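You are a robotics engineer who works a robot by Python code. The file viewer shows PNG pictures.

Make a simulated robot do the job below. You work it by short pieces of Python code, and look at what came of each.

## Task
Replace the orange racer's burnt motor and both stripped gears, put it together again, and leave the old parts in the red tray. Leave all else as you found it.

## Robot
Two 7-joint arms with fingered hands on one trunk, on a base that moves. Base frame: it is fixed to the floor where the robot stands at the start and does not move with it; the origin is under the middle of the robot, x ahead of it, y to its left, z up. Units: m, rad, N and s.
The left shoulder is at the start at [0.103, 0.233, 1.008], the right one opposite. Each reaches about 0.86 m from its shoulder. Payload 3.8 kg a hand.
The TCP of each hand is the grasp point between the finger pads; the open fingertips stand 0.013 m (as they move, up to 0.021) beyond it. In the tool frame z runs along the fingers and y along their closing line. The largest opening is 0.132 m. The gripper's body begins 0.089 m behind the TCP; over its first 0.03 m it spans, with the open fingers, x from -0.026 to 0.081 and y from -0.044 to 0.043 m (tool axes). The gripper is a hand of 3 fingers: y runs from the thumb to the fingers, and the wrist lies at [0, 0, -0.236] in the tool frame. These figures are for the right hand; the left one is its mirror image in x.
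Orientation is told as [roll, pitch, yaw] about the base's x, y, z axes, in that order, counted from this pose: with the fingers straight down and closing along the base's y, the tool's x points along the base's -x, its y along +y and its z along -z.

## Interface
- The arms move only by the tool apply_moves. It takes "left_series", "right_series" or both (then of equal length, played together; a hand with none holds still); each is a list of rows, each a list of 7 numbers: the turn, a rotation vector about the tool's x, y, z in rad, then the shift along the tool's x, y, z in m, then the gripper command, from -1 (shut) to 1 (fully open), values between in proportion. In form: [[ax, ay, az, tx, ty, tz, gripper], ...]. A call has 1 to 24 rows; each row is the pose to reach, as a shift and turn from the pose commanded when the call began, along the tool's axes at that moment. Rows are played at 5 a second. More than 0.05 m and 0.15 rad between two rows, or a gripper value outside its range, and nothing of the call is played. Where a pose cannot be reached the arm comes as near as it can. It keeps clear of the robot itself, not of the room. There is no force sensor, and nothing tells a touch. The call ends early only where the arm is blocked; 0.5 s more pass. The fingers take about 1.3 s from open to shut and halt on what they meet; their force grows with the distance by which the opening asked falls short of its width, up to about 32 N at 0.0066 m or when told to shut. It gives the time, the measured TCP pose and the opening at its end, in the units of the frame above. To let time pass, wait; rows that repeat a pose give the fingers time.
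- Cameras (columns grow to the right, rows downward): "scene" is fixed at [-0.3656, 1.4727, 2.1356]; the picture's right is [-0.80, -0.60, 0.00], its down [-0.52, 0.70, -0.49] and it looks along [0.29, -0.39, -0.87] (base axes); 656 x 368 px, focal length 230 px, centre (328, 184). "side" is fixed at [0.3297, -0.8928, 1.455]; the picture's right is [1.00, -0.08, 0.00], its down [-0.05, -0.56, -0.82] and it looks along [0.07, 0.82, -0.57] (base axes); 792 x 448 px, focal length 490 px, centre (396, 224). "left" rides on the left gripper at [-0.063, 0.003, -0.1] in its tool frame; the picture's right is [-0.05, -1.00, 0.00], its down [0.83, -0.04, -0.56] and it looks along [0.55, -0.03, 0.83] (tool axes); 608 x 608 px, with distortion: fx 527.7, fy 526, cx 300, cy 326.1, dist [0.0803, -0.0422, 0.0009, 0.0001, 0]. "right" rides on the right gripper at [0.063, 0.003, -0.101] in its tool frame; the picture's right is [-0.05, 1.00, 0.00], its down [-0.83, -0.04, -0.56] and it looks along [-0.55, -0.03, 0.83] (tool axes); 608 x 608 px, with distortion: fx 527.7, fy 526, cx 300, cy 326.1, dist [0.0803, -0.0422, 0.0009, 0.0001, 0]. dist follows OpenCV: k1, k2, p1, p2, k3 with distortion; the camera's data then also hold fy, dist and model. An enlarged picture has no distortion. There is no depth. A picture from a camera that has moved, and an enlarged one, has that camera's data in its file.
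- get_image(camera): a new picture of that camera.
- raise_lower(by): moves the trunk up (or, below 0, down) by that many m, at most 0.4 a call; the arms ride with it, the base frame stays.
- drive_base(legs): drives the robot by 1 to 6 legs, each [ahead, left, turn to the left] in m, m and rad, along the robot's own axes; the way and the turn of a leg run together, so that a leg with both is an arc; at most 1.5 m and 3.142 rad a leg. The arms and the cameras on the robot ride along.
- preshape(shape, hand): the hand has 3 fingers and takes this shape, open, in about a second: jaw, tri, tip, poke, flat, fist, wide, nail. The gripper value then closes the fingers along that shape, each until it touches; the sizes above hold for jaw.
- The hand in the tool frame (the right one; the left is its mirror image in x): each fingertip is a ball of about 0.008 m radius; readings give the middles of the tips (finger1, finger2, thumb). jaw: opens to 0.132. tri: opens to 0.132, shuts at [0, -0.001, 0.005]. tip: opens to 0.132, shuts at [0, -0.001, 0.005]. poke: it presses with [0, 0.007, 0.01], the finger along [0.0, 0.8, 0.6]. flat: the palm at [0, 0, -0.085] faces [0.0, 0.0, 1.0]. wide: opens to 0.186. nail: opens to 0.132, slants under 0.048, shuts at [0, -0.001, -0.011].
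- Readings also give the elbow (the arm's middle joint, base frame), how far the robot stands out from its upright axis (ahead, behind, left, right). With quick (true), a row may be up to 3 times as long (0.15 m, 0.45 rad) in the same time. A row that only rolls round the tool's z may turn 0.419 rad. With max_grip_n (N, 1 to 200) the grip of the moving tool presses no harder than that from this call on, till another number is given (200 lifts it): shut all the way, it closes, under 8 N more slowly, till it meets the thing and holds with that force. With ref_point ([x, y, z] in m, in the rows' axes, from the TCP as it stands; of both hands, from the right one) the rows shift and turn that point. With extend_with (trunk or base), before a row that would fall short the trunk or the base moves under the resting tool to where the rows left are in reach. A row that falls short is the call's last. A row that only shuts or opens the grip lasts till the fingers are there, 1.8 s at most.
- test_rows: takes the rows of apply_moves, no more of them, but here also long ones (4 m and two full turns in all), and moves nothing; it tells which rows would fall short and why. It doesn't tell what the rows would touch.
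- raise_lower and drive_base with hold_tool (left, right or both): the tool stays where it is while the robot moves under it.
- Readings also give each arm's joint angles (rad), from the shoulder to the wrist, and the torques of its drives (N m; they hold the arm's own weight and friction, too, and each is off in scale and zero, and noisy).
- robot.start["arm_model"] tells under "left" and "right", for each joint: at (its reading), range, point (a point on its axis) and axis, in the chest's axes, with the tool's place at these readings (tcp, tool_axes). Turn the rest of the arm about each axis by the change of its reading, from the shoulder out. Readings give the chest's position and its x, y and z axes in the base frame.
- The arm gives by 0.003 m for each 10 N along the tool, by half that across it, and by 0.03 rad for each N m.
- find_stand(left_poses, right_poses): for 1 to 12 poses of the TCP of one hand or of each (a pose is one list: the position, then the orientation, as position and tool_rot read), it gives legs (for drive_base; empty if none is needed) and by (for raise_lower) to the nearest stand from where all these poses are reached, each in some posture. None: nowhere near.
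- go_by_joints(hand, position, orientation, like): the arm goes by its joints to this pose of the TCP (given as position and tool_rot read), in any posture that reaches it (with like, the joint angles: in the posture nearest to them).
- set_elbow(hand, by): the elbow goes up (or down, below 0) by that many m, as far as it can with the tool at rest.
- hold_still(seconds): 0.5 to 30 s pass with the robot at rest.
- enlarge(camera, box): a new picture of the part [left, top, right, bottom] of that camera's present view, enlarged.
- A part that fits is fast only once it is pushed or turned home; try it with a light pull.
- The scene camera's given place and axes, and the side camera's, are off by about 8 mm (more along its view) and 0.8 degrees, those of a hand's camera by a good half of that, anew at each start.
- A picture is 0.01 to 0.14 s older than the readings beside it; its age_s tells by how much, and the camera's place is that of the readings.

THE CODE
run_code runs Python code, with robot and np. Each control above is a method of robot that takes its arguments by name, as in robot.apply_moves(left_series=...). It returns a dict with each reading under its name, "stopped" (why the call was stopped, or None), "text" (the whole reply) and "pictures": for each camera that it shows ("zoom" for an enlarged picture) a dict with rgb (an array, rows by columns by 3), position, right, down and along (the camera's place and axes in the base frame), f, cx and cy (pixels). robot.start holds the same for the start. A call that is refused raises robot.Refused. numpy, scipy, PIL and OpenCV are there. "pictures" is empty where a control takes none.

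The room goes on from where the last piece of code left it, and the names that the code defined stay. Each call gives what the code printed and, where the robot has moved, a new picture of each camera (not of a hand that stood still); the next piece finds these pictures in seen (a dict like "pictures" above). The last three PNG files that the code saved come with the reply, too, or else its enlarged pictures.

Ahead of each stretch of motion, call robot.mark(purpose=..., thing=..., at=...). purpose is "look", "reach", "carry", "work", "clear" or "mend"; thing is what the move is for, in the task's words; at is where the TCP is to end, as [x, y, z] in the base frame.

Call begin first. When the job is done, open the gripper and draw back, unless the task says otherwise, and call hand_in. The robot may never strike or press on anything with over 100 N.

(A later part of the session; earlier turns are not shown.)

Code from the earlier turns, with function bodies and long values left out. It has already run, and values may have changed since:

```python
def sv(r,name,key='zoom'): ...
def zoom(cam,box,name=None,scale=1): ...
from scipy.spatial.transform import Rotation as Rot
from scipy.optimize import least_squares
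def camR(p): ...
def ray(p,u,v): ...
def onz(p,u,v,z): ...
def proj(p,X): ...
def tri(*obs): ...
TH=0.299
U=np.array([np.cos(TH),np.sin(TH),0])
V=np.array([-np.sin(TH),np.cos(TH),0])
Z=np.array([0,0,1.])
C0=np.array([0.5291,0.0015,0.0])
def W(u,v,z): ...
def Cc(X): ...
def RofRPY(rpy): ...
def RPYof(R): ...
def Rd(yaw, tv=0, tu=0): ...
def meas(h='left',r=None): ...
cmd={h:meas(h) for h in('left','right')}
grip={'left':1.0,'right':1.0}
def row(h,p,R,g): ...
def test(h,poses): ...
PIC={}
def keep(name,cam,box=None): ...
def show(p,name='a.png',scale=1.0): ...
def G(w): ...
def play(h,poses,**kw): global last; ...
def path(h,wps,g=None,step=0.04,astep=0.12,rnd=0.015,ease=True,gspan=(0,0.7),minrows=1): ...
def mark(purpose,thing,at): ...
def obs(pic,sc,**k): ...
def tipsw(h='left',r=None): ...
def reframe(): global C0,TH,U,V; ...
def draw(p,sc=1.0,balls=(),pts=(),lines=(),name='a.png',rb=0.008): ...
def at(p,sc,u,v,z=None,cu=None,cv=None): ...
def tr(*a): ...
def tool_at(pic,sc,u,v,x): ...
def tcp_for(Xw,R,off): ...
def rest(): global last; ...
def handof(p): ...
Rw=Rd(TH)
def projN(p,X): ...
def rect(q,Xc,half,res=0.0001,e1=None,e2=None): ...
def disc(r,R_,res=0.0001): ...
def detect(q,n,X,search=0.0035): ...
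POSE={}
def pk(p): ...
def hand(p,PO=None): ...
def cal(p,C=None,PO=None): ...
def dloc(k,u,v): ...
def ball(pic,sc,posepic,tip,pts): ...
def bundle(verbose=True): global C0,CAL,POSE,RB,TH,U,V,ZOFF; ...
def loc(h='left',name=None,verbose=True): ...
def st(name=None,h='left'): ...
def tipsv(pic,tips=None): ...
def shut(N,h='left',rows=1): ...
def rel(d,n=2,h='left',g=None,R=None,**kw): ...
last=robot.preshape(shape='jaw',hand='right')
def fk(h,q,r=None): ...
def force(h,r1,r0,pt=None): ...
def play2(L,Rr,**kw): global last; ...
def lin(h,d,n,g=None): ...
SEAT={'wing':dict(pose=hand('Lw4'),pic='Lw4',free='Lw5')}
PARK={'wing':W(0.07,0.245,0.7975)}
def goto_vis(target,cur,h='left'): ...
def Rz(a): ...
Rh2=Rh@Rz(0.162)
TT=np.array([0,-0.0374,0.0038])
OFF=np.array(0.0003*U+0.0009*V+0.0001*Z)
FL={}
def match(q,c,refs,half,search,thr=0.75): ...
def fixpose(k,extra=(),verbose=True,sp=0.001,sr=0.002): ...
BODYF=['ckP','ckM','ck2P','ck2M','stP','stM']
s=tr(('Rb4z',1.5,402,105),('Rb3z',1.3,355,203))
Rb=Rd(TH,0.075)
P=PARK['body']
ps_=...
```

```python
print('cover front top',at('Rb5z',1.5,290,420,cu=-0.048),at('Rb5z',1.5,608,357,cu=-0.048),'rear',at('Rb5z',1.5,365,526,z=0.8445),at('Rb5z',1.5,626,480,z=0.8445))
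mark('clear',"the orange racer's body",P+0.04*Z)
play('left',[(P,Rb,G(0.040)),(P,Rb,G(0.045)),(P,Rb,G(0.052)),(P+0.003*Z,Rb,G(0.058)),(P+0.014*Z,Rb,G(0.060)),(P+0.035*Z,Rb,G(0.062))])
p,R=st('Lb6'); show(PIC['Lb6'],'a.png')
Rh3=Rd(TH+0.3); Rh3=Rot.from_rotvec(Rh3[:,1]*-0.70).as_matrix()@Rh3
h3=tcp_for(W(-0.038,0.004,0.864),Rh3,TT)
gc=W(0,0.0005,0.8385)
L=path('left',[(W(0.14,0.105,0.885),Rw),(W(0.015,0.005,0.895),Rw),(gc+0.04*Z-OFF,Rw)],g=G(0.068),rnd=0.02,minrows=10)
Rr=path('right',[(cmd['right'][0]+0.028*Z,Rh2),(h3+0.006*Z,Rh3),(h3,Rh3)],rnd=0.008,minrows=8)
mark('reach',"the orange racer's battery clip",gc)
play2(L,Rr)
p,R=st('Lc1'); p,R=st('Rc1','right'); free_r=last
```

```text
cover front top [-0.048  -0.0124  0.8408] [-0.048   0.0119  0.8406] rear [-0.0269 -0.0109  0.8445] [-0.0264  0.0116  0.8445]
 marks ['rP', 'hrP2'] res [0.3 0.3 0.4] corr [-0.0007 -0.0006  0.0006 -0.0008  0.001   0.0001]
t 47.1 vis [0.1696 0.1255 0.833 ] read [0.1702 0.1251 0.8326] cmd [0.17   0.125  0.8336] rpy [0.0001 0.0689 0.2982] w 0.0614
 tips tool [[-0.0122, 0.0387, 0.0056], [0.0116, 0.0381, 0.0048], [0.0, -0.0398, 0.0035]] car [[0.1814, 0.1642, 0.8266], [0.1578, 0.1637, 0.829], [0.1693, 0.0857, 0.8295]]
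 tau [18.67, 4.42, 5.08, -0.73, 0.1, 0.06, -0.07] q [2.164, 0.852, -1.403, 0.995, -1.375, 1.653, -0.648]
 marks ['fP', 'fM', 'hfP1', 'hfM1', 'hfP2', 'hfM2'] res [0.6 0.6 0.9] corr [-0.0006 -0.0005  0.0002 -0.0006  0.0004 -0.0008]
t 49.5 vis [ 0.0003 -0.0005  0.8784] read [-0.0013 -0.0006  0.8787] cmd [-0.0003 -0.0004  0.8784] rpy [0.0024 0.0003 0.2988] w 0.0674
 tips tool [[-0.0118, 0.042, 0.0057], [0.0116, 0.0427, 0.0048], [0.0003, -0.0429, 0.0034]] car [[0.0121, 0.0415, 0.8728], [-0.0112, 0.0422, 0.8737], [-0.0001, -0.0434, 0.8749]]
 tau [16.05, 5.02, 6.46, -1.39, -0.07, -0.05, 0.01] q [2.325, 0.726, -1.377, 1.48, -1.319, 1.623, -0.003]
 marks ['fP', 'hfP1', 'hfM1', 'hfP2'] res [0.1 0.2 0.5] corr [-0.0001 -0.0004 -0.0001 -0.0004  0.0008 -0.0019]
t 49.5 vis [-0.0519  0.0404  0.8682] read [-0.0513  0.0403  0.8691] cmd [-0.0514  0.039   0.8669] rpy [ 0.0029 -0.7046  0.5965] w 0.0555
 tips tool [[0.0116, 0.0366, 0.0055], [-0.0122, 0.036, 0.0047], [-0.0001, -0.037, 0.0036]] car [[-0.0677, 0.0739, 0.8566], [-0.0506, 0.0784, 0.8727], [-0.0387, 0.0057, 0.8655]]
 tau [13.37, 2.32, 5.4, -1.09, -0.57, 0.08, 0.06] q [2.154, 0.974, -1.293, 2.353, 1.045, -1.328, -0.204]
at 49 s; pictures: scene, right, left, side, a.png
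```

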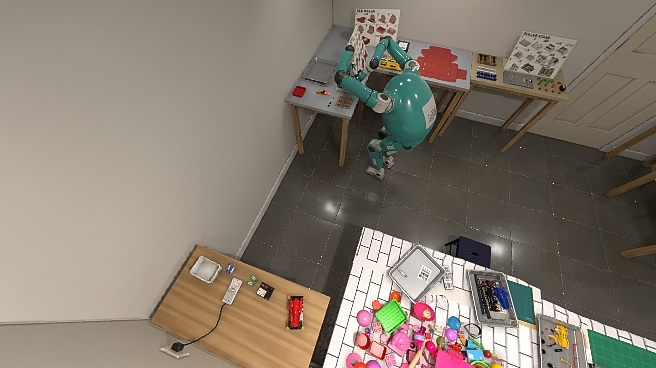

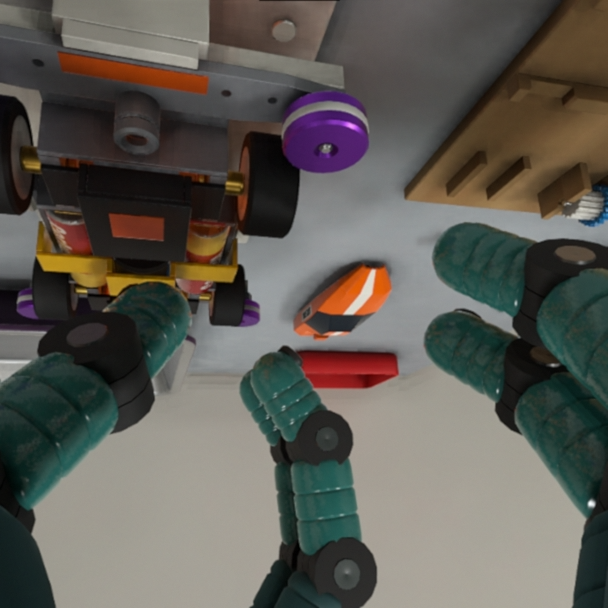

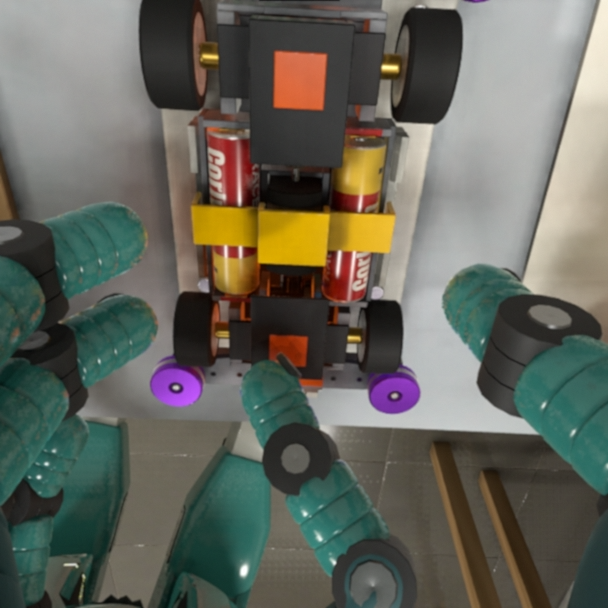

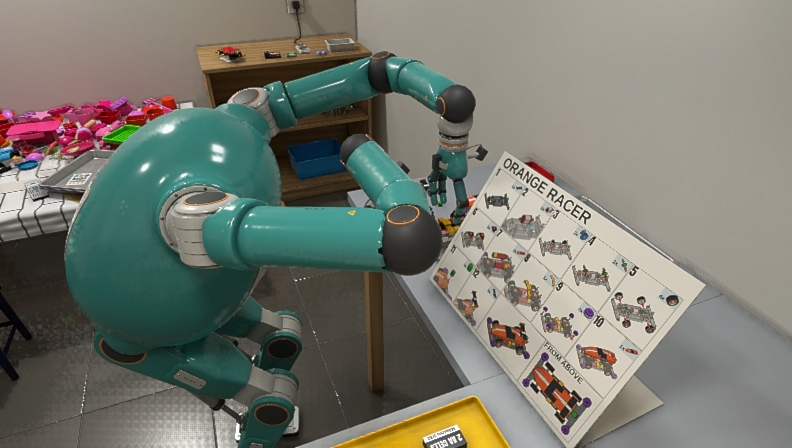

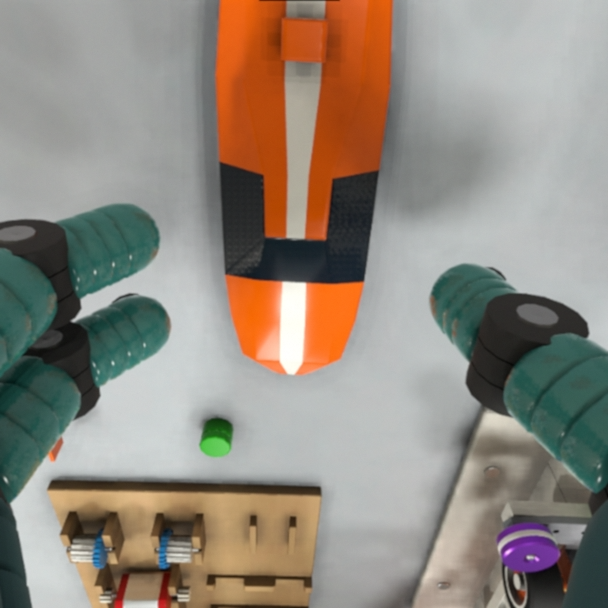

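```python
show(keep('Lc1a','left',[160,0,440,280]),'a.png',1.7)
show(keep('Lc1b','left',[160,170,440,450]),'b.png',1.7)
show(keep('Rc1a','right',[10,90,280,360]),'c.png',1.7)
```

```text
at 49 s; pictures: a.png, b.png, c.png
```

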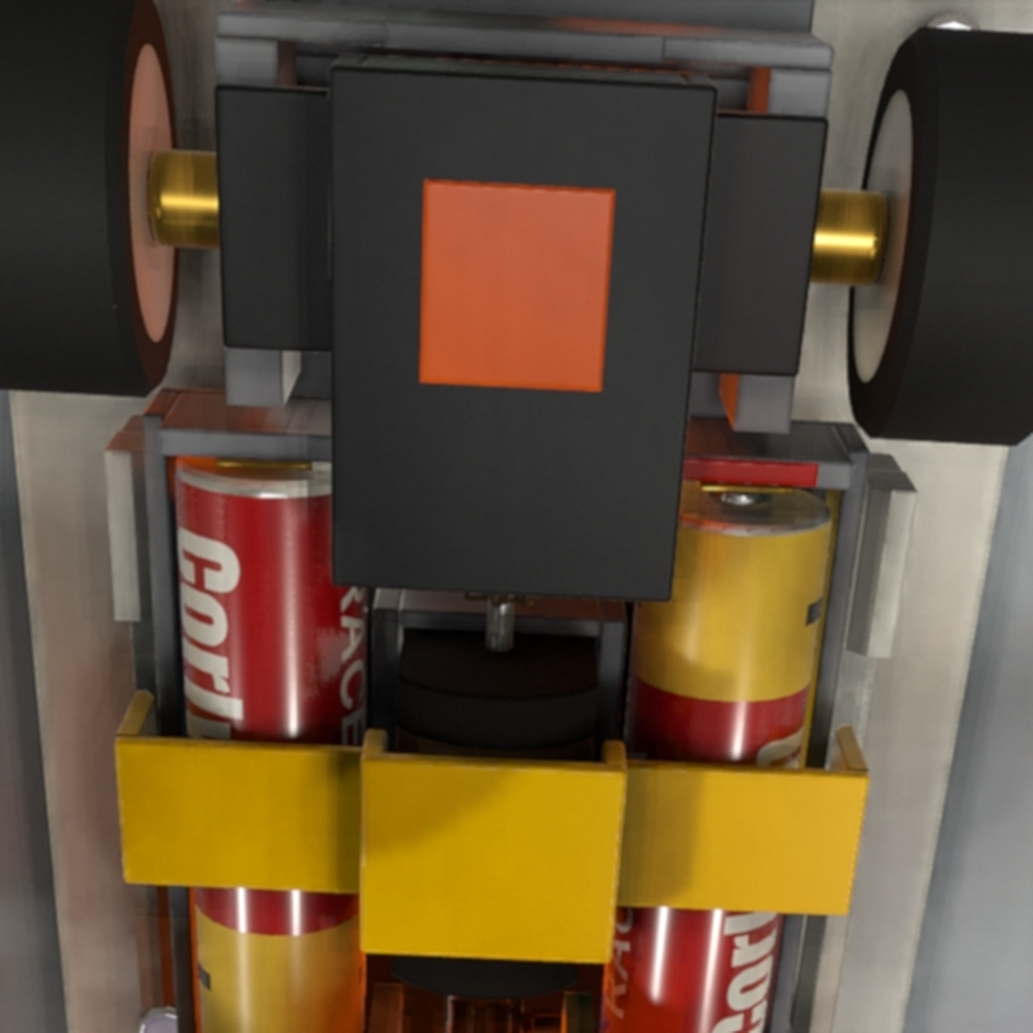

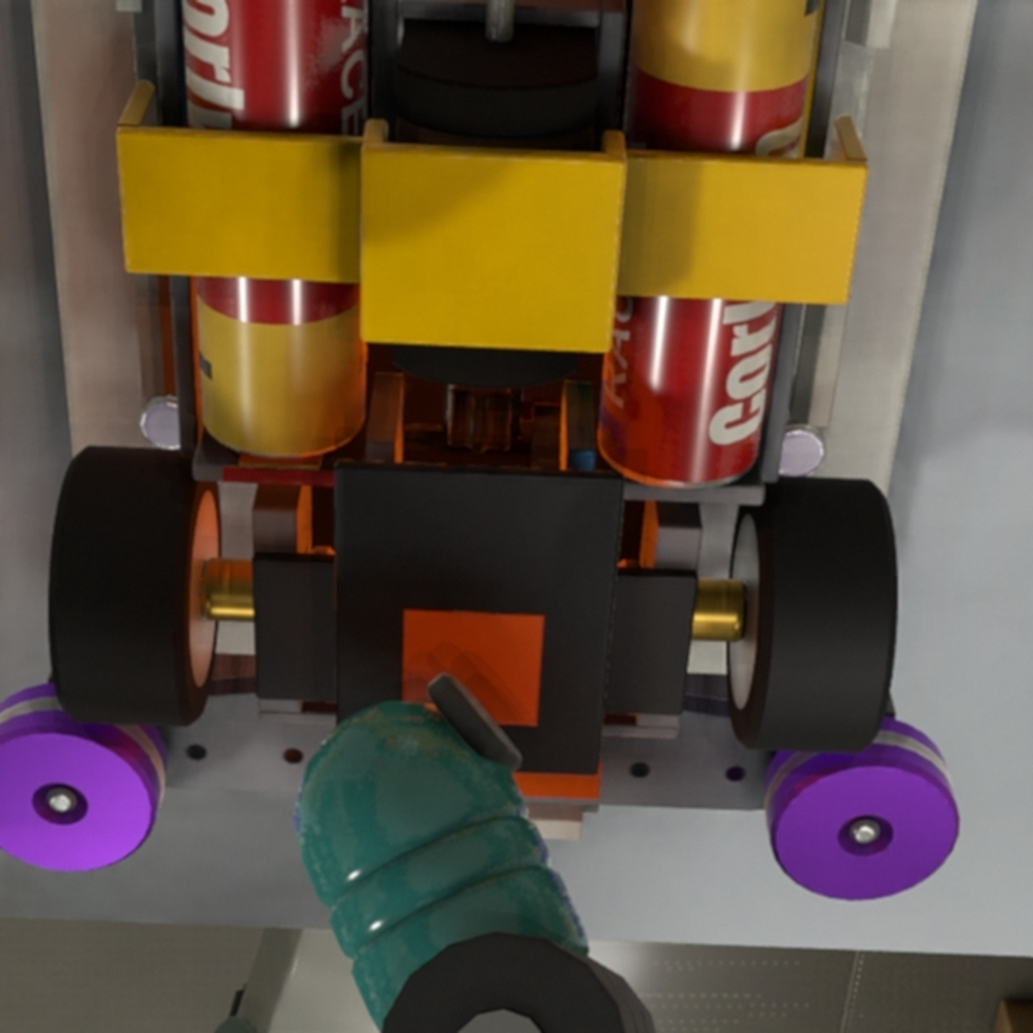

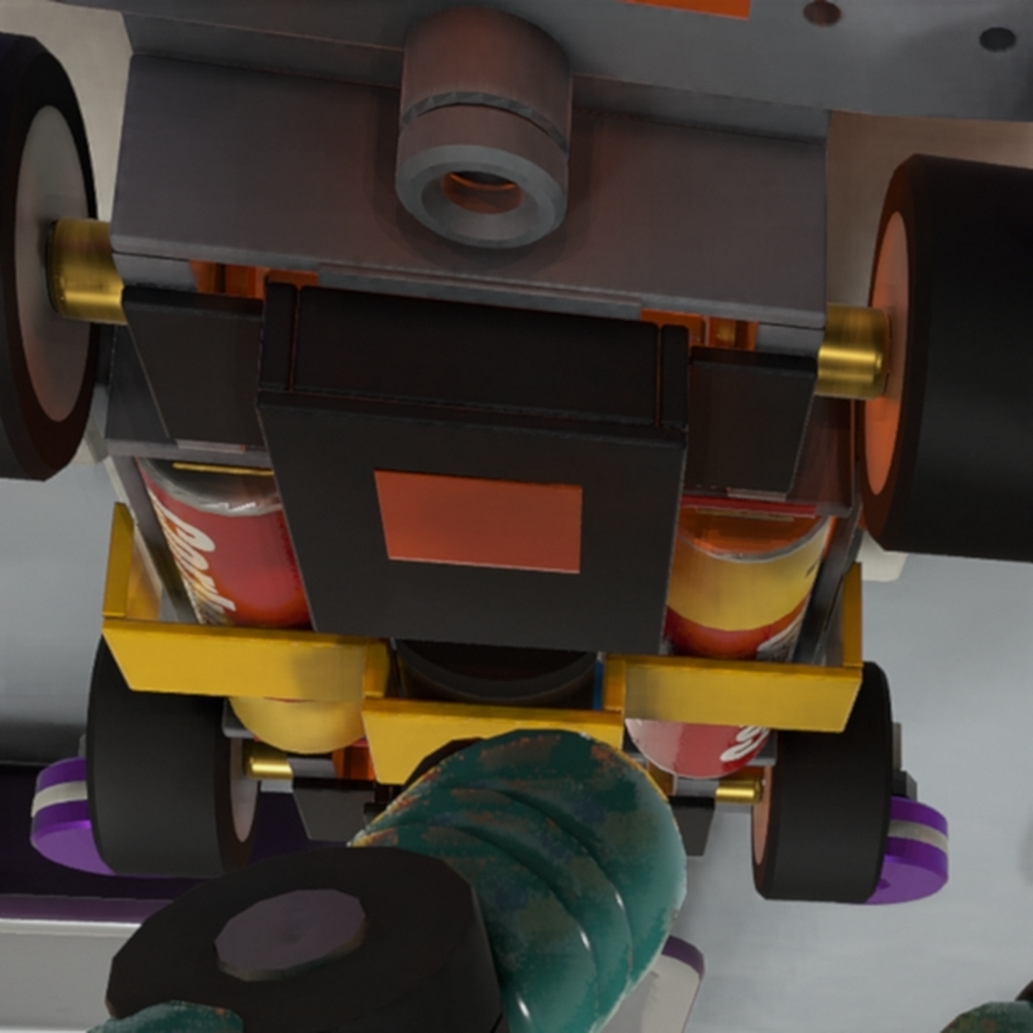

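```python
T={
'fcov front M':(('Lc1b',1.7,598,772),('Rc1a',1.7,258,403)),
'fcov rear P':(('Lc1b',1.7,337,469),('Rc1a',1.7,660,652)),
'fcov rear M':(('Lc1b',1.7,622,481),('Rc1a',1.7,314,631)),
'flab rear P':(('Lc1b',1.7,404,611),('Rc1a',1.7,579,572)),
'flab rear M':(('Lc1b',1.7,544,616),('Rc1a',1.7,389,558)),
'flab front M':(('Lc1b',1.7,537,725),('Rc1a',1.7,375,471)),
'fear P front':(('Lc1b',1.7,259,698),('Rc1a',1.7,816,374)),
'fear P rear':(('Lc1b',1.7,255,556),('Rc1a',1.7,790,492)),
'fear M front':(('Lc1b',1.7,684,715),('Rc1a',1.7,125,305)),
'clip P front':(('Lc1a',1.7,126,882),('Rc1a',1.7,861,681)),
'clip P rear':(('Lc1a',1.7,117,740),('Rc1a',1.7,843,731)),
'clip M front':(('Lc1a',1.7,847,913),('Rc1a',1.7,103,631)),
'clip M rear':(('Lc1a',1.7,867,776),('Rc1a',1.7,132,690)),
'clip top M front':(('Lc1a',1.7,611,962),('Rc1a',1.7,364,712)),
'clip top P front':(('Lc1a',1.7,361,951),('Rc1a',1.7,622,727)),
'rlab front P':(('Lc1a',1.7,420,382),('Rb5z',1.5,598,609)),
'rlab rear P':(('Lc1a',1.7,424,180),('Rb5z',1.5,603,628)),
'rlab front M':(('Lc1a',1.7,602,391),('Rb5z',1.5,497,624)),
'rlab rear M':(('Lc1a',1.7,616,189),('Rb5z',1.5,506,643)),
'rcov rear P':(('Lc1a',1.7,332,70),('Rb5z',1.5,649,627)),
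'rcov rear M':(('Lc1a',1.7,715,88),('Rb5z',1.5,466,656)),
'rcov front M':(('Lc1a',1.7,669,600),('Rb5z',1.5,431,607)),
}
for k,v in T.items(): print(k,*tr(*v))
print('leg bottom',at('Rc1a',1.7,860,565,cu=-0.006),at('Rc1a',1.7,117,503,cu=-0.006),at('Lc1a',1.7,135,692,cu=0.006))
print('motor top rear',at('Lc1a',1.7,497,697,cu=0.0125),'shaft',at('Lc1a',1.7,499,640,cu=0.0135))
print('socket',at('Rc1a',1.7,482,195,z=0.8323),at('Rc1a',1.7,396,185,z=0.8323),at('Rc1a',1.7,568,205,z=0.8323))
print('post top',at('Rb5z',1.5,568,683,cu=0.061))
print('front wall top',at('Rc1a',1.7,112,245,cv=-0.019),at('Rc1a',1.7,826,322,cv=0.019),at('Rc1a',1.7,828,112,z=0.8235))
```

```text
fcov front M [-0.0517 -0.0118  0.8425] [0.0001, 0.0001]
fcov rear P [-0.0204  0.0119  0.8428] [0.0001, 0.0001]
fcov rear M [-0.0203 -0.0118  0.8429] [0.0002, 0.0002]
flab rear P [-0.0341  0.006   0.8432] [0.0, 0.0]
flab rear M [-0.034  -0.006   0.8432] [0.0, 0.0]
flab front M [-0.046  -0.006   0.8432] [0.0, 0.0]
fear P front [-0.0499  0.0197  0.8359] [0.0001, 0.0001]
fear P rear [-0.034   0.0198  0.8359] [0.0001, 0.0001]
fear M front [-0.0497 -0.0198  0.836 ] [0.0002, 0.0002]
clip P front [-0.0058  0.0288  0.838 ] [0.0, 0.0]
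clip P rear [0.006  0.0288 0.8379] [0.0001, 0.0001]
clip M front [-0.0057 -0.0287  0.8379] [0.0001, 0.0001]
clip M rear [ 0.006  -0.0286  0.8381] [0.0002, 0.0002]
clip top M front [-0.0078 -0.0096  0.844 ] [0.0001, 0.0001]
clip top P front [-0.0078  0.0097  0.844 ] [0.0, 0.0]
rlab front P [0.034  0.006  0.8435] [0.0, 0.0]
rlab rear P [0.0459 0.006  0.8436] [0.0001, 0.0001]
rlab front M [ 0.0339 -0.0059  0.8432] [0.0, 0.0]
rlab rear M [ 0.046  -0.006   0.8434] [0.0001, 0.0001]
rcov rear P [0.0516 0.0116 0.8435] [0.0002, 0.0002]
rcov rear M [ 0.0517 -0.0117  0.8431] [0.0001, 0.0001]
rcov front M [ 0.0202 -0.0117  0.8427] [0.0, 0.0]
leg bottom [-0.006   0.0288  0.8276] [-0.006  -0.0287  0.8274] [0.006  0.029  0.8277]
motor top rear [0.0125 0.0001 0.8426] shaft [0.0135 0.0001 0.8331]
socket [-0.0591  0.      0.8323] [-0.059  -0.0045  0.8323] [-0.0591  0.0047  0.8323]
post top [ 0.061  -0.0001  0.8472]
front wall top [-0.0566 -0.019   0.8365] [-0.0611  0.019   0.8392] [-0.0587  0.0194  0.8235]
at 49 s; pictures: none, as the robot has not moved
```

```python
for n,c in dict(rlFP=(0.034,0.006),rlRP=(0.046,0.006),rlFM=(0.034,-0.006),rlRM=(0.046,-0.006)).items(): FL[n]=((c[0],c[1],0.8433),['Lc1a'],0.002)
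for n,c in dict(flRP=(-0.034,0.006),flRM=(-0.034,-0.006)).items(): FL[n]=((c[0],c[1],0.8433),['Lc1b'],0.0015)
# chassis landmarks: corners of the cell bays' end walls and red marks
print(tr(('Lc1b',1.7,224,468),('Rc1a',1.7,816,505)),tr(('Lc1b',1.7,224,481),('Rc1a',1.7,815,517)))
p,R=hand('Lc1'); t=goto_vis(W(0,0.0003,0.8395),p)
L=path('left',[(t+0.012*Z,Rw),(t,Rw)],step=0.012,rnd=0.004)
Rr=lin('right',[0,0,-0.0115],2)+[(cmd['right'][0]-d*Z,Rh3,grip['right']) for d in(0.015,0.018)]
play2(L,Rr)
p,R=st('Lc2'); free_l=last; print('FR',force('right',last,free_r))
```

```text
(array([-0.0268,  0.0225,  0.833 ]), [0.0, 0.0]) (array([-0.0273,  0.0224,  0.8343]), [0.0, 0.0])
 marks ['fP', 'fM', 'hfP1', 'hfM1', 'rlFP', 'rlRP', 'rlFM', 'rlRM', 'flRM'] res [0.5 0.5 0.8] corr [-0.      0.0005 -0.0006 -0.0004 -0.0003 -0.001 ]
t 51.6 vis [-0.0002  0.0008  0.8387] read [-0.0004  0.0008  0.8387] cmd [-0.0006  0.0004  0.8395] rpy [0.0014 0.0004 0.2989] w 0.0674
 tips tool [[-0.0118, 0.042, 0.0057], [0.0116, 0.0427, 0.0048], [0.0003, -0.0429, 0.0034]] car [[0.0117, 0.0428, 0.833], [-0.0117, 0.0436, 0.8339], [-0.0005, -0.0421, 0.8352]]
 tau [17.54, 5.34, 6.38, -0.99, -0.04, 0.1, -0.05] q [2.262, 0.724, -1.403, 1.518, -1.372, 1.562, 0.014]
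FR [ -0.3   1.8 -11.1]
at 52 s; pictures: scene, right, left, side
```

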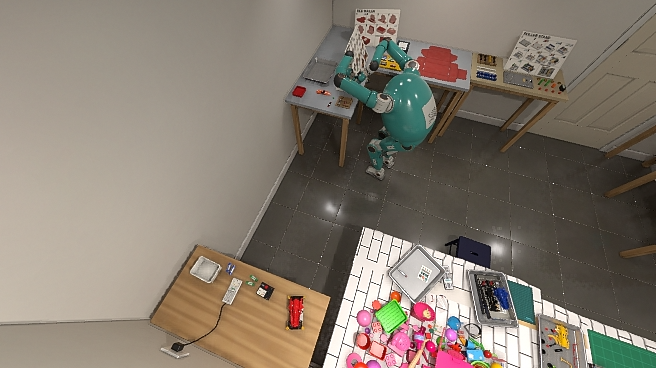

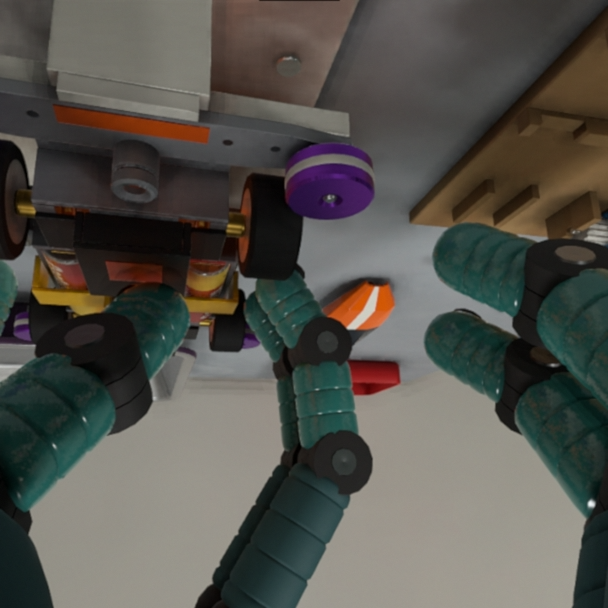

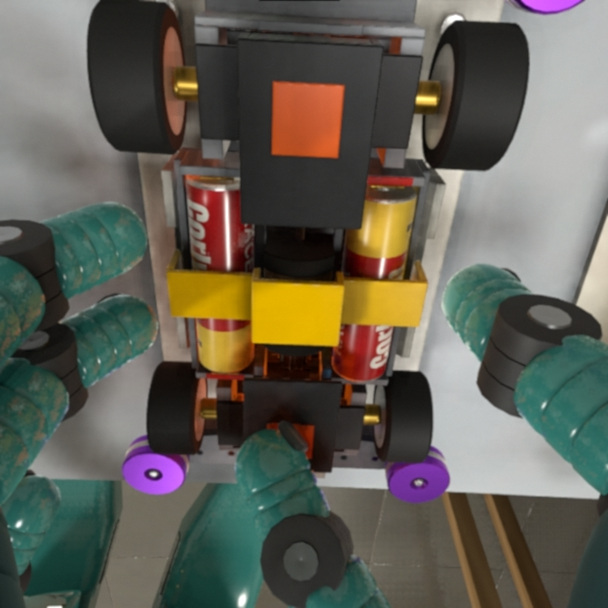

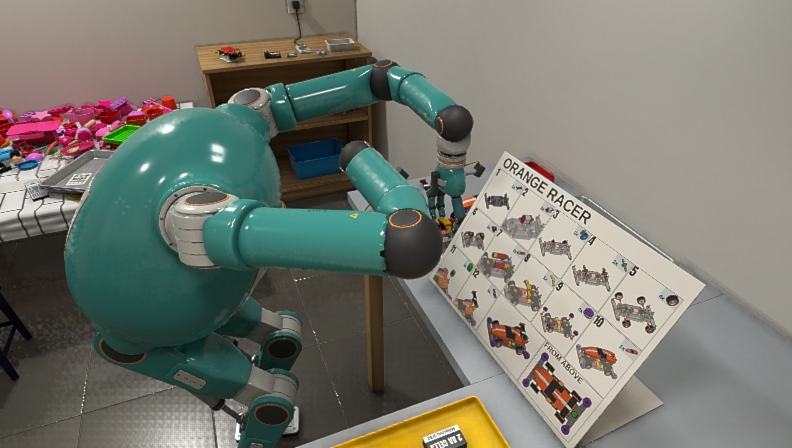

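```python
keep('Lc2a','left',[150,130,450,430])
shut(9)
p,R=st('Lc3'); SEAT['clip']=dict(pose=(p,R),pic='Lc3'); show(keep('Lc3a','left',[130,130,470,470]),'a.png',1.2)
mark('work',"the orange racer's battery clip",W(0,0,0.853))
rel([0,0,0.014],6)
p,R=st('Lc4'); print('FL',force('left',last,free_l),'FR',force('right',last,free_r))
show(keep('Lc4a','left',[130,130,470,470]),'b.png',1.2)
loc('right','Rc4'); show(keep('Rc4a','right',[0,170,380,450]),'c.png',1.5)
```

```text
marks ['fP', 'fM', 'hfP1', 'hfM1', 'rlFP', 'rlRP', 'rlFM', 'rlRM', 'flRM'] res [0.5 0.8 0.9] corr [-0.0003  0.0006 -0.0006  0.0002 -0.0004 -0.0005]
t 53.0 vis [-0.0002 -0.0005  0.8392] read [-0.0003  0.0001  0.8396] cmd [-0.0006  0.0004  0.8395] rpy [ 0.0016 -0.0005  0.2988] w 0.0496
 tips tool [[-0.0119, 0.0329, 0.0047], [0.0117, 0.0329, 0.0047], [0.0004, -0.0344, 0.0037]] car [[0.0117, 0.0324, 0.8346], [-0.0119, 0.0324, 0.8345], [-0.0007, -0.0349, 0.8354]]
 tau [16.92, 4.56, 5.67, -1.56, 0.1, 0.33, -0.01] q [2.264, 0.721, -1.401, 1.515, -1.372, 1.564, 0.014]
 marks ['fP', 'fM', 'hfP1', 'hfM1', 'hfM2', 'rlFP', 'rlRP', 'rlFM', 'rlRM', 'flRM'] res [0.7 0.7 0.9] corr [-0.0002  0.0005 -0.0002 -0.0007  0.0009 -0.0001]
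t 54.7 vis [-0.0004  0.0009  0.8536] read [-0.0008  0.0002  0.8533] cmd [-0.0006  0.0004  0.8535] rpy [0.0024 0.0022 0.2993] w 0.0212
 tips tool [[-0.0119, 0.0135, 0.0031], [0.0115, 0.0143, 0.0029], [0.0, -0.014, 0.0008]] car [[0.0115, 0.0144, 0.8505], [-0.0118, 0.0152, 0.8507], [-0.0004, -0.0131, 0.8527]]
 tau [17.19, 4.35, 6.57, -0.96, -0.05, 0.03, -0.07] q [2.283, 0.728, -1.389, 1.508, -1.354, 1.588, 0.01]
FL [-0.1 -0.4 -0.7] FR [-1.6  1.3 -9.9]
 marks ['fP', 'hfP1', 'hfM1', 'hfP2'] res [0.3 0.4 0.5] corr [ 0.0001  0.0002 -0.0004  0.0003  0.     -0.0005]
at 55 s; pictures: scene, left, side, a.png, b.png, c.png
```

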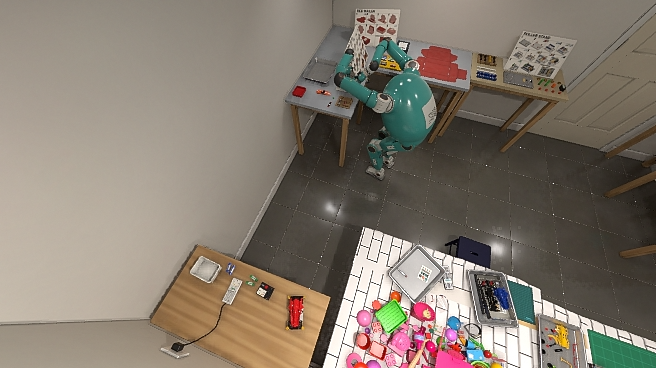

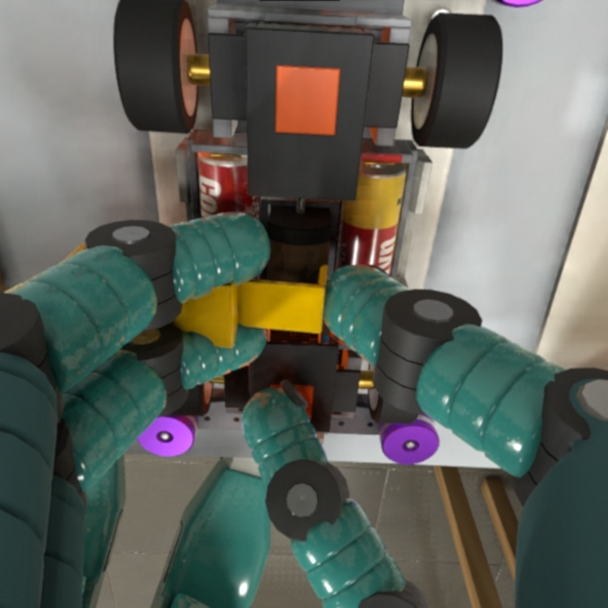

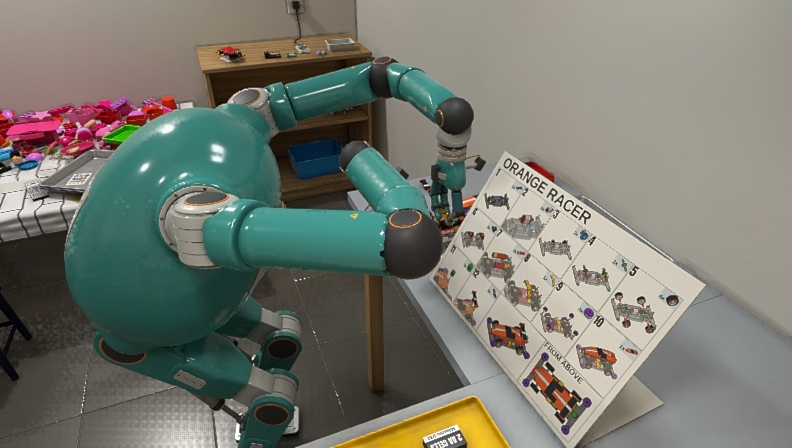

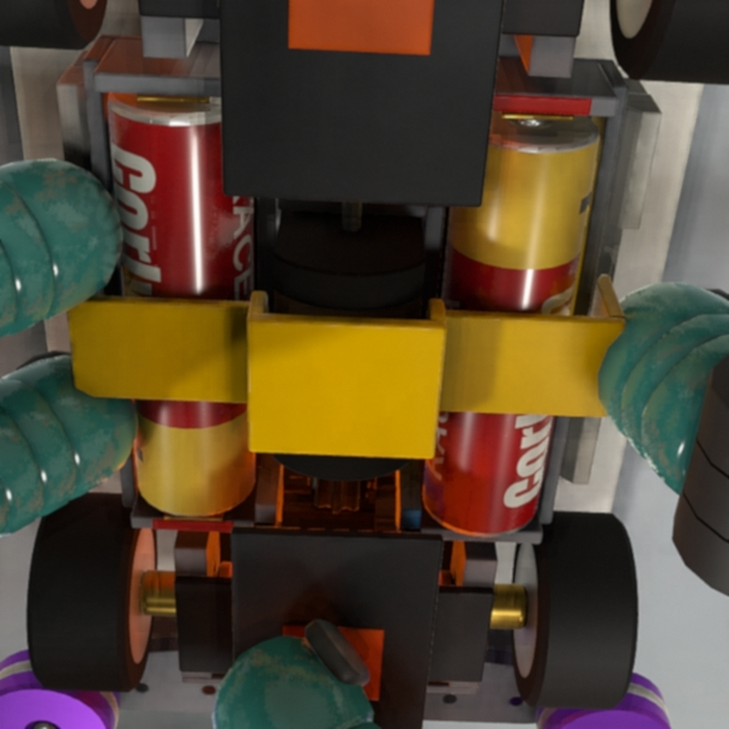

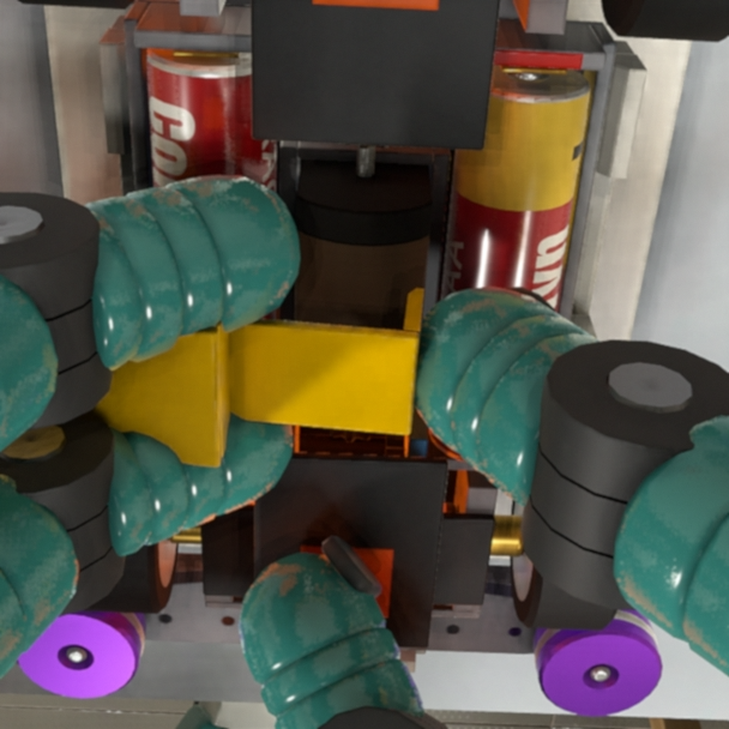

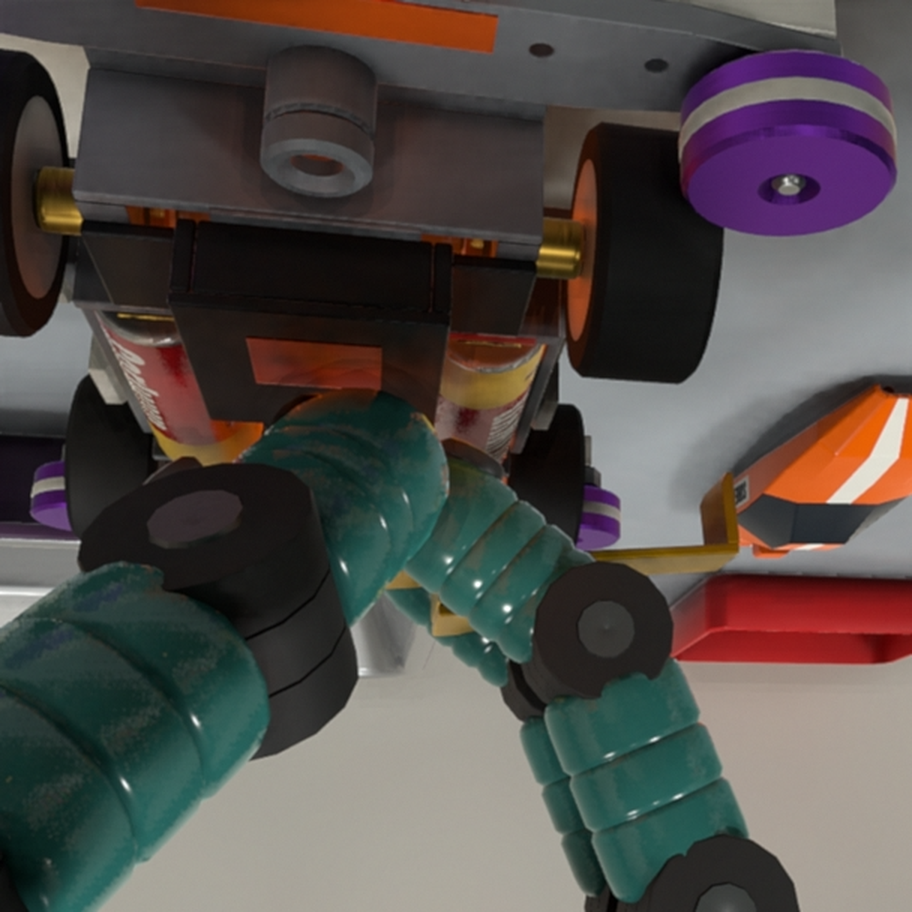

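```python
show(keep('Lc4b','left',[40,190,380,450]),'a.png',1.7)
show(keep('Rc4b','right',[140,250,340,450]),'b.png',1.5)
show(keep('Sc5','side',[405,170,485,240]),'c.png',1.3)
```

```text
at 55 s; pictures: a.png, b.png, c.png
```

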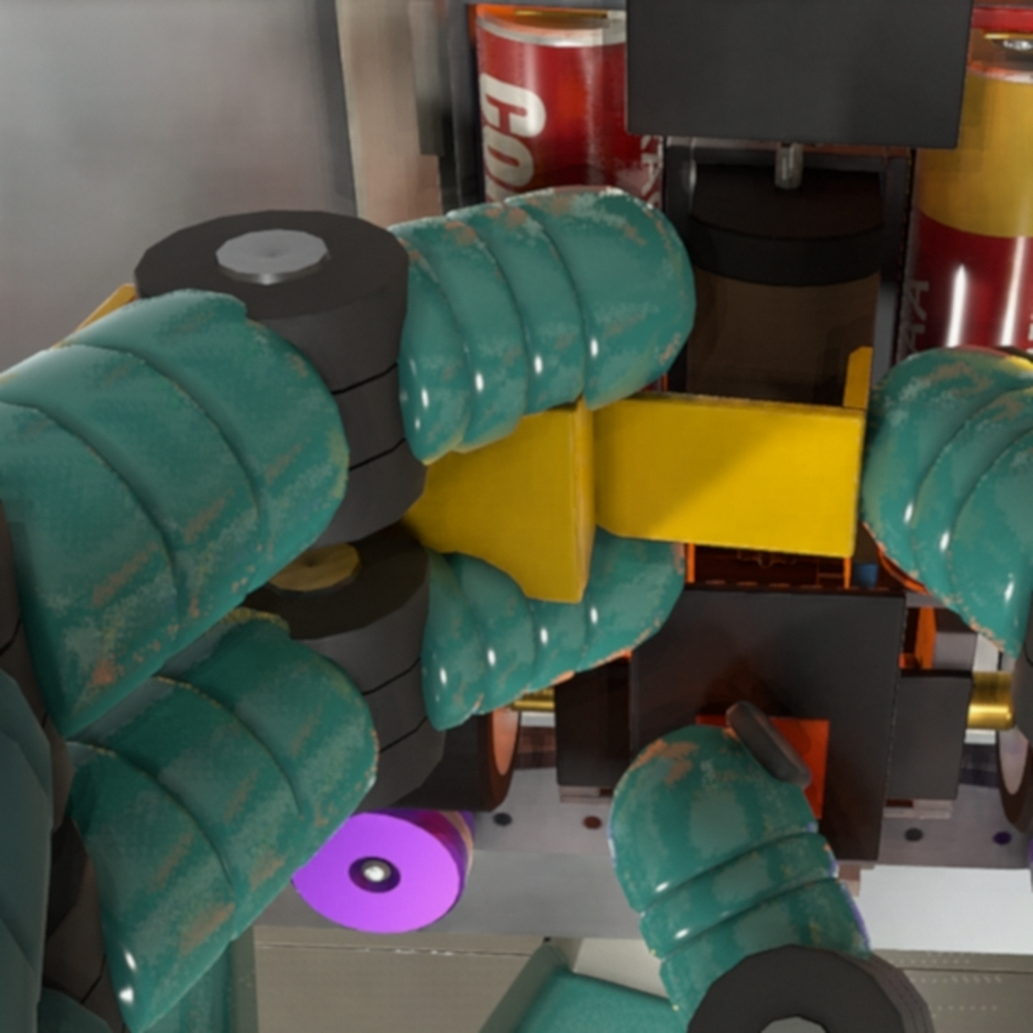

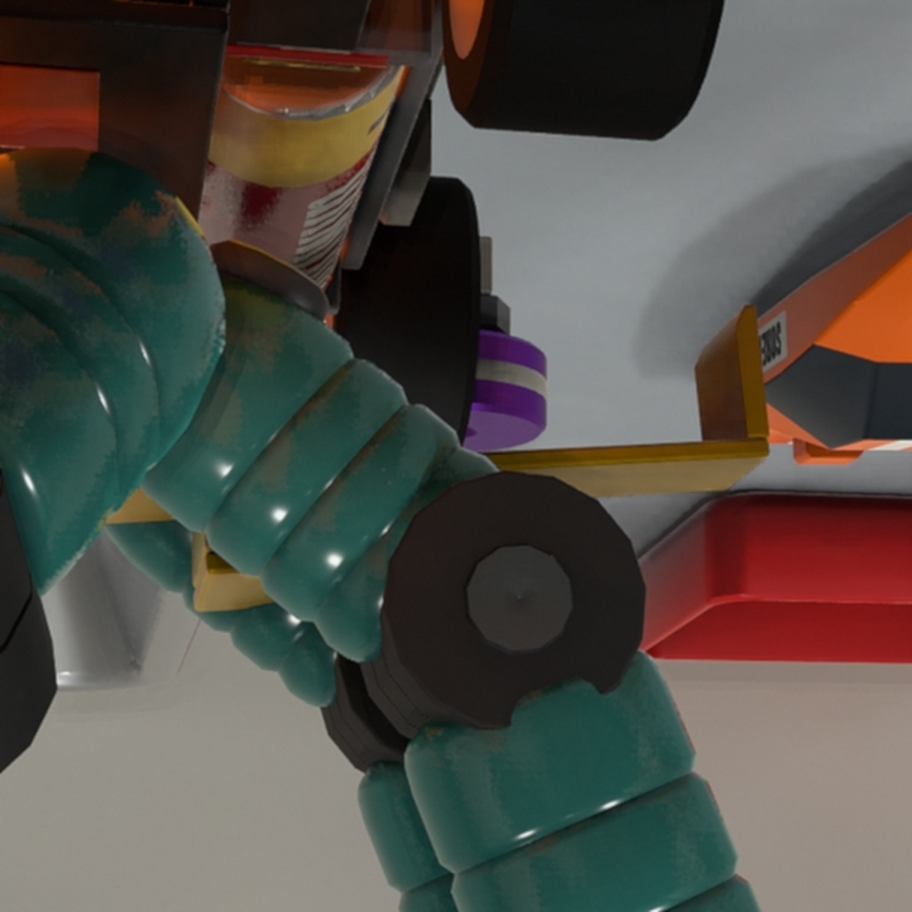

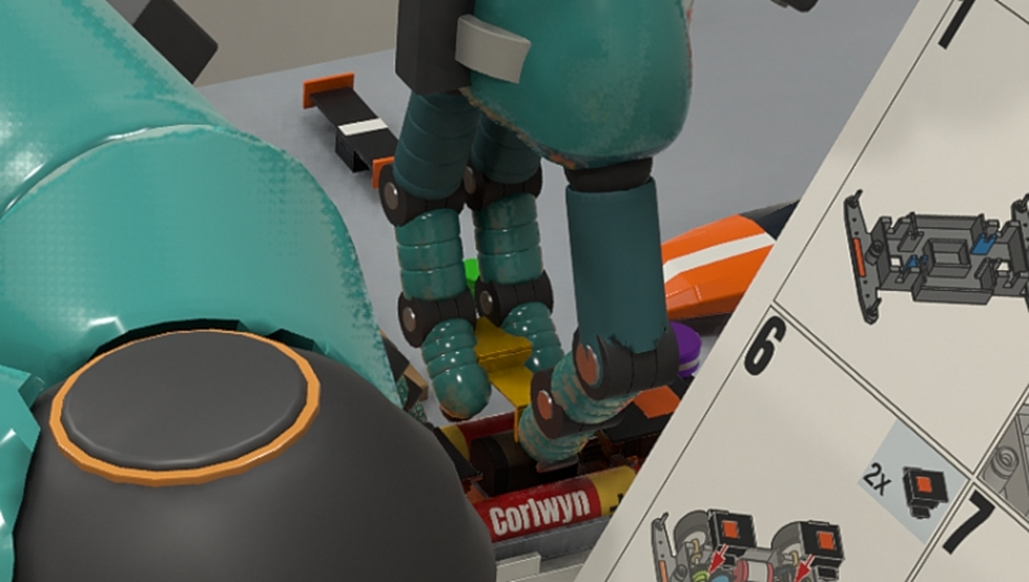

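```python
def fitpose(O,x0=None,prior=None):
    """O: (pic,scale,u,v,model point in car axes about its seat). returns R,t (car axes) and residuals in mm"""
    B=np.array([U,V,Z]).T; rays=[ray(cal(p),(u+.5)/s-.5,(v+.5)/s-.5) for p,s,u,v,m in O]; M=np.array([o[4] for o in O]); c=M.mean(0)
    def f(x):
        X=C0+((M-c)@Rot.from_rotvec(x[:3]).as_matrix().T+c+x[3:])@B.T
        r=np.concatenate([np.cross(Xi-o,d) for Xi,(o,d) in zip(X,rays)])*1000
        return r if prior is None else np.r_[r,(x[:3]-x0[:3])*0.15/prior]
    x0=np.zeros(6) if x0 is None else np.array(x0,float)
    s=least_squares(f,x0,x_scale=0.001); R=Rot.from_rotvec(s.x[:3]).as_matrix()
    return R,c+s.x[3:]-R@c,np.linalg.norm(f(s.x)[:3*len(O)].reshape(-1,3),axis=1).round(2)
O=[('Lc4b',1.7,865,407,(0.006,-0.0287,0.838)),('Lc4b',1.7,853,556,(-0.006,-0.0287,0.838)),('Lc4b',1.7,851,352,(0.006,-0.0275,0.8276)),('Lc4b',1.7,580,602,(-0.0078,-0.0097,0.844)),
   ('Rc4b',1.5,769,452,(-0.006,0.0287,0.838)),('Rc4b',1.5,756,307,(-0.006,0.0287,0.8276)),('Rc4b',1.5,730,488,(0.006,0.0287,0.838)),('Lc4b',1.7,127,285,(0.006,0.0287,0.8276))]
Rc_,tc_,e=fitpose(O,[0.2,0,0,0,0.02,0.015]); print(Rot.from_matrix(Rc_).as_rotvec(),e)
for m in[(0,-0.028,0.8276),(0,0.028,0.8276),(0,0,0.844),(0,-0.0097,0.844)]: print(m,Rc_@m+tc_)
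print(Cc(hand('Lc4')[0]))
```

```text
[-0.0839  0.0372  0.0026] [0.44 0.22 0.37 0.16 0.14 0.16 0.54 0.39]
(0, -0.028, 0.8276) [-0.0005 -0.0057  0.8462]
(0, 0.028, 0.8276) [-0.0007  0.0501  0.8415]
(0, 0, 0.844) [-0.      0.0236  0.8602]
(0, -0.0097, 0.844) [0.    0.014 0.861]
[-0.0004  0.0009  0.8536]
at 55 s; pictures: none, as the robot has not moved
```

```python
Rc=Rd(TH+0.6); P=W(0.177,0.201,0.7948)
mark('carry',"the orange racer's battery clip",P)
ps_=path('left',[(W(0.008,0.002,0.875),Rw),(W(0.09,0.10,0.875),Rd(TH+0.3)),(P+0.045*Z,Rc),(P+0.005*Z,Rc)],rnd=0.02,step=0.04)+[(P+0.002*Z,Rc,-1),(P,Rc,-1)]
play('left',ps_)
p,R=st('Lc5'); show(PIC['Lc5'],'a.png')
mark('clear',"the orange racer's battery clip",P)
play('left',[(P,Rc,G(w)) for w in(0.024,0.030,0.038,0.048,0.058)])
p,R=st('Lc6')
```

```text
no landmarks
t 57.6 vis [0.1774 0.2024 0.7948] read [0.177  0.2003 0.7953] cmd [0.177  0.201  0.7948] rpy [-0.002  -0.0075  0.9016] w 0.0126
 tips tool [[-0.0118, 0.0103, 0.0032], [0.0119, 0.0097, 0.0023], [0.0005, -0.0112, 0.0015]] car [[0.1813, 0.2176, 0.7917], [0.1621, 0.2037, 0.7924], [0.1833, 0.1929, 0.7934]]
 tau [16.11, 5.52, 5.82, -0.86, -0.06, -0.06, 0.02] q [2.075, 1.086, -1.438, 1.264, -1.428, 1.511, -0.033]
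 no landmarks
t 60.3 vis [0.1773 0.2024 0.7951] read [0.1769 0.2003 0.7956] cmd [0.177  0.201  0.7948] rpy [-0.002  -0.0076  0.9015] w 0.0612
 tips tool [[-0.0122, 0.0399, 0.0047], [0.0122, 0.0396, 0.0048], [-0.0005, -0.0384, 0.0037]] car [[0.1648, 0.2422, 0.7904], [0.1448, 0.2281, 0.7902], [0.1994, 0.171, 0.7915]]
 tau [16.49, 4.96, 5.56, -0.62, -0.07, 0.02, -0.07] q [2.075, 1.086, -1.438, 1.265, -1.428, 1.511, -0.033]
at 61 s; pictures: scene, left, side, a.png
```

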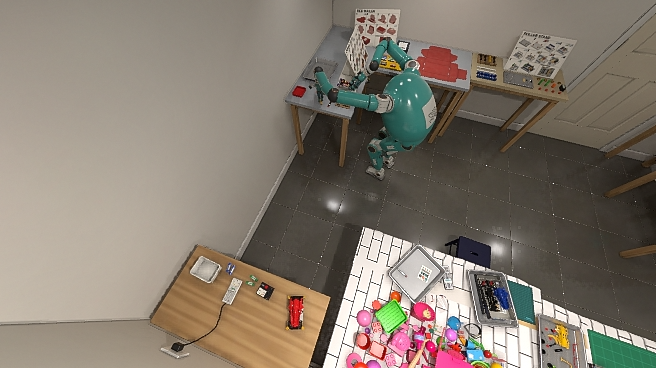

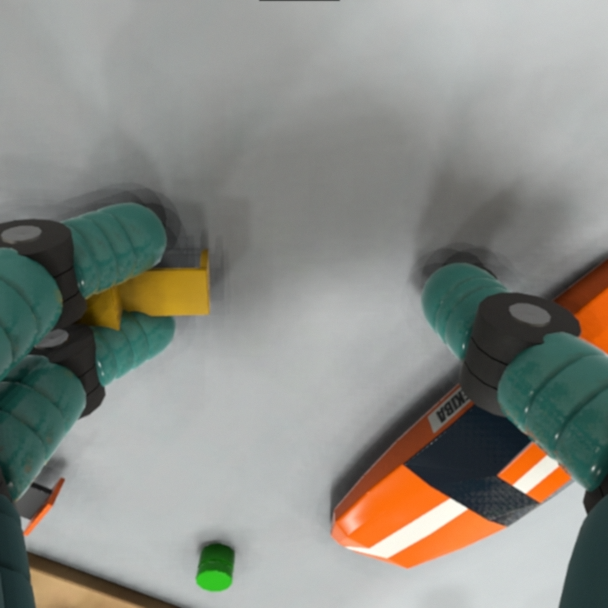

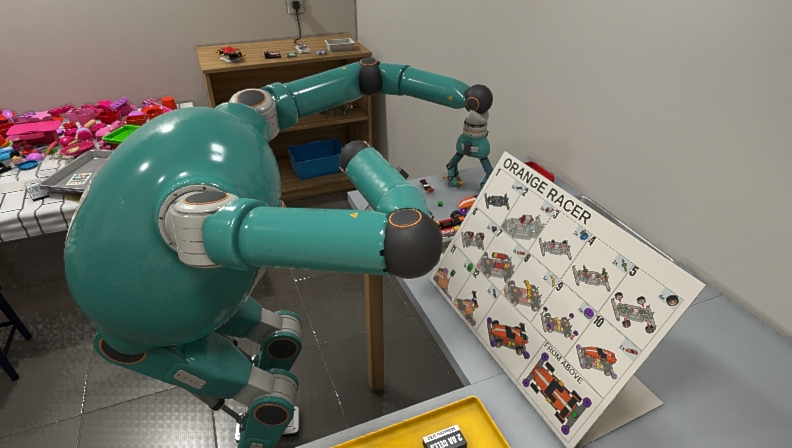

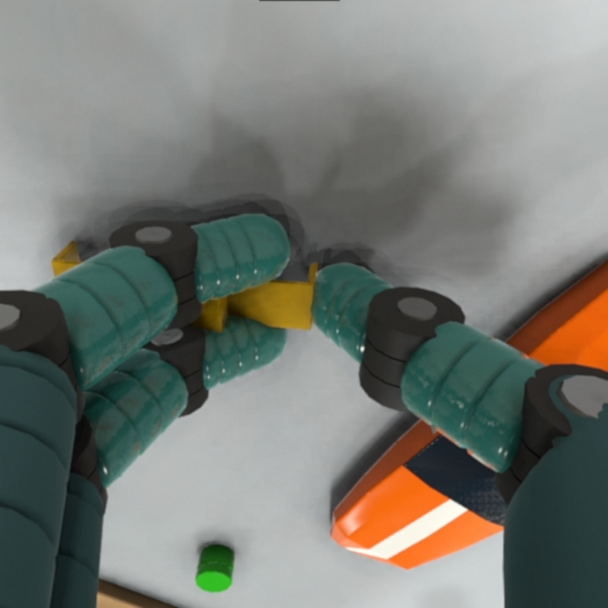

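```python
show(keep('Lc6a','left',[0,190,240,400]),'a.png',1.5)
loc('right','Rc6'); show(keep('Rc6a','right',[370,220,520,380]),'b.png',1.3)
show(keep('Sc6','side',[430,150,500,205]),'c.png',1.3)
def Rtilt(yaw,tilt,roll=0):
    R=Rd(yaw); a=R[:,1].copy(); f=-R[:,0].copy()
    return Rot.from_rotvec(f*roll).as_matrix()@Rot.from_rotvec(a*-tilt).as_matrix()@R
Rc2=Rd(TH+np.pi/2); Pl=W(0.195,0.205,0.795)
print(test('left',[(P+0.004*Z,Rc),(Pl+0.004*Z,Rc2),(Pl,Rc2),(Pl+0.03*U,Rc2)]))
Rh4=Rtilt(TH+0.3,0.61,0.2)
print(test('right',[(cmd['right'][0]+0.03*Z,Rh3),(tcp_for(W(0.06,0.17,0.86),Rh4,TT),Rh4),(tcp_for(W(0.12,0.205,0.79),Rh4,TT),Rh4)]))
```

```text
marks ['fP', 'hfP1', 'hfM1', 'hfP2'] res [0.4 0.4 0.5] corr [ 0.0001  0.0001 -0.0004  0.0002  0.0001 -0.0006]
every row is in reach
left fingertips at the last pose, as now bent (base frame): [[0.643, 0.261, 0.79], [0.65, 0.238, 0.79], [0.718, 0.272, 0.791]]
every row is in reach
right fingertips at the last pose, as now bent (base frame): [[0.532, 0.286, 0.798], [0.55, 0.295, 0.811], [0.581, 0.231, 0.79]]
at 61 s; pictures: scene, side, a.png, b.png, c.png
```

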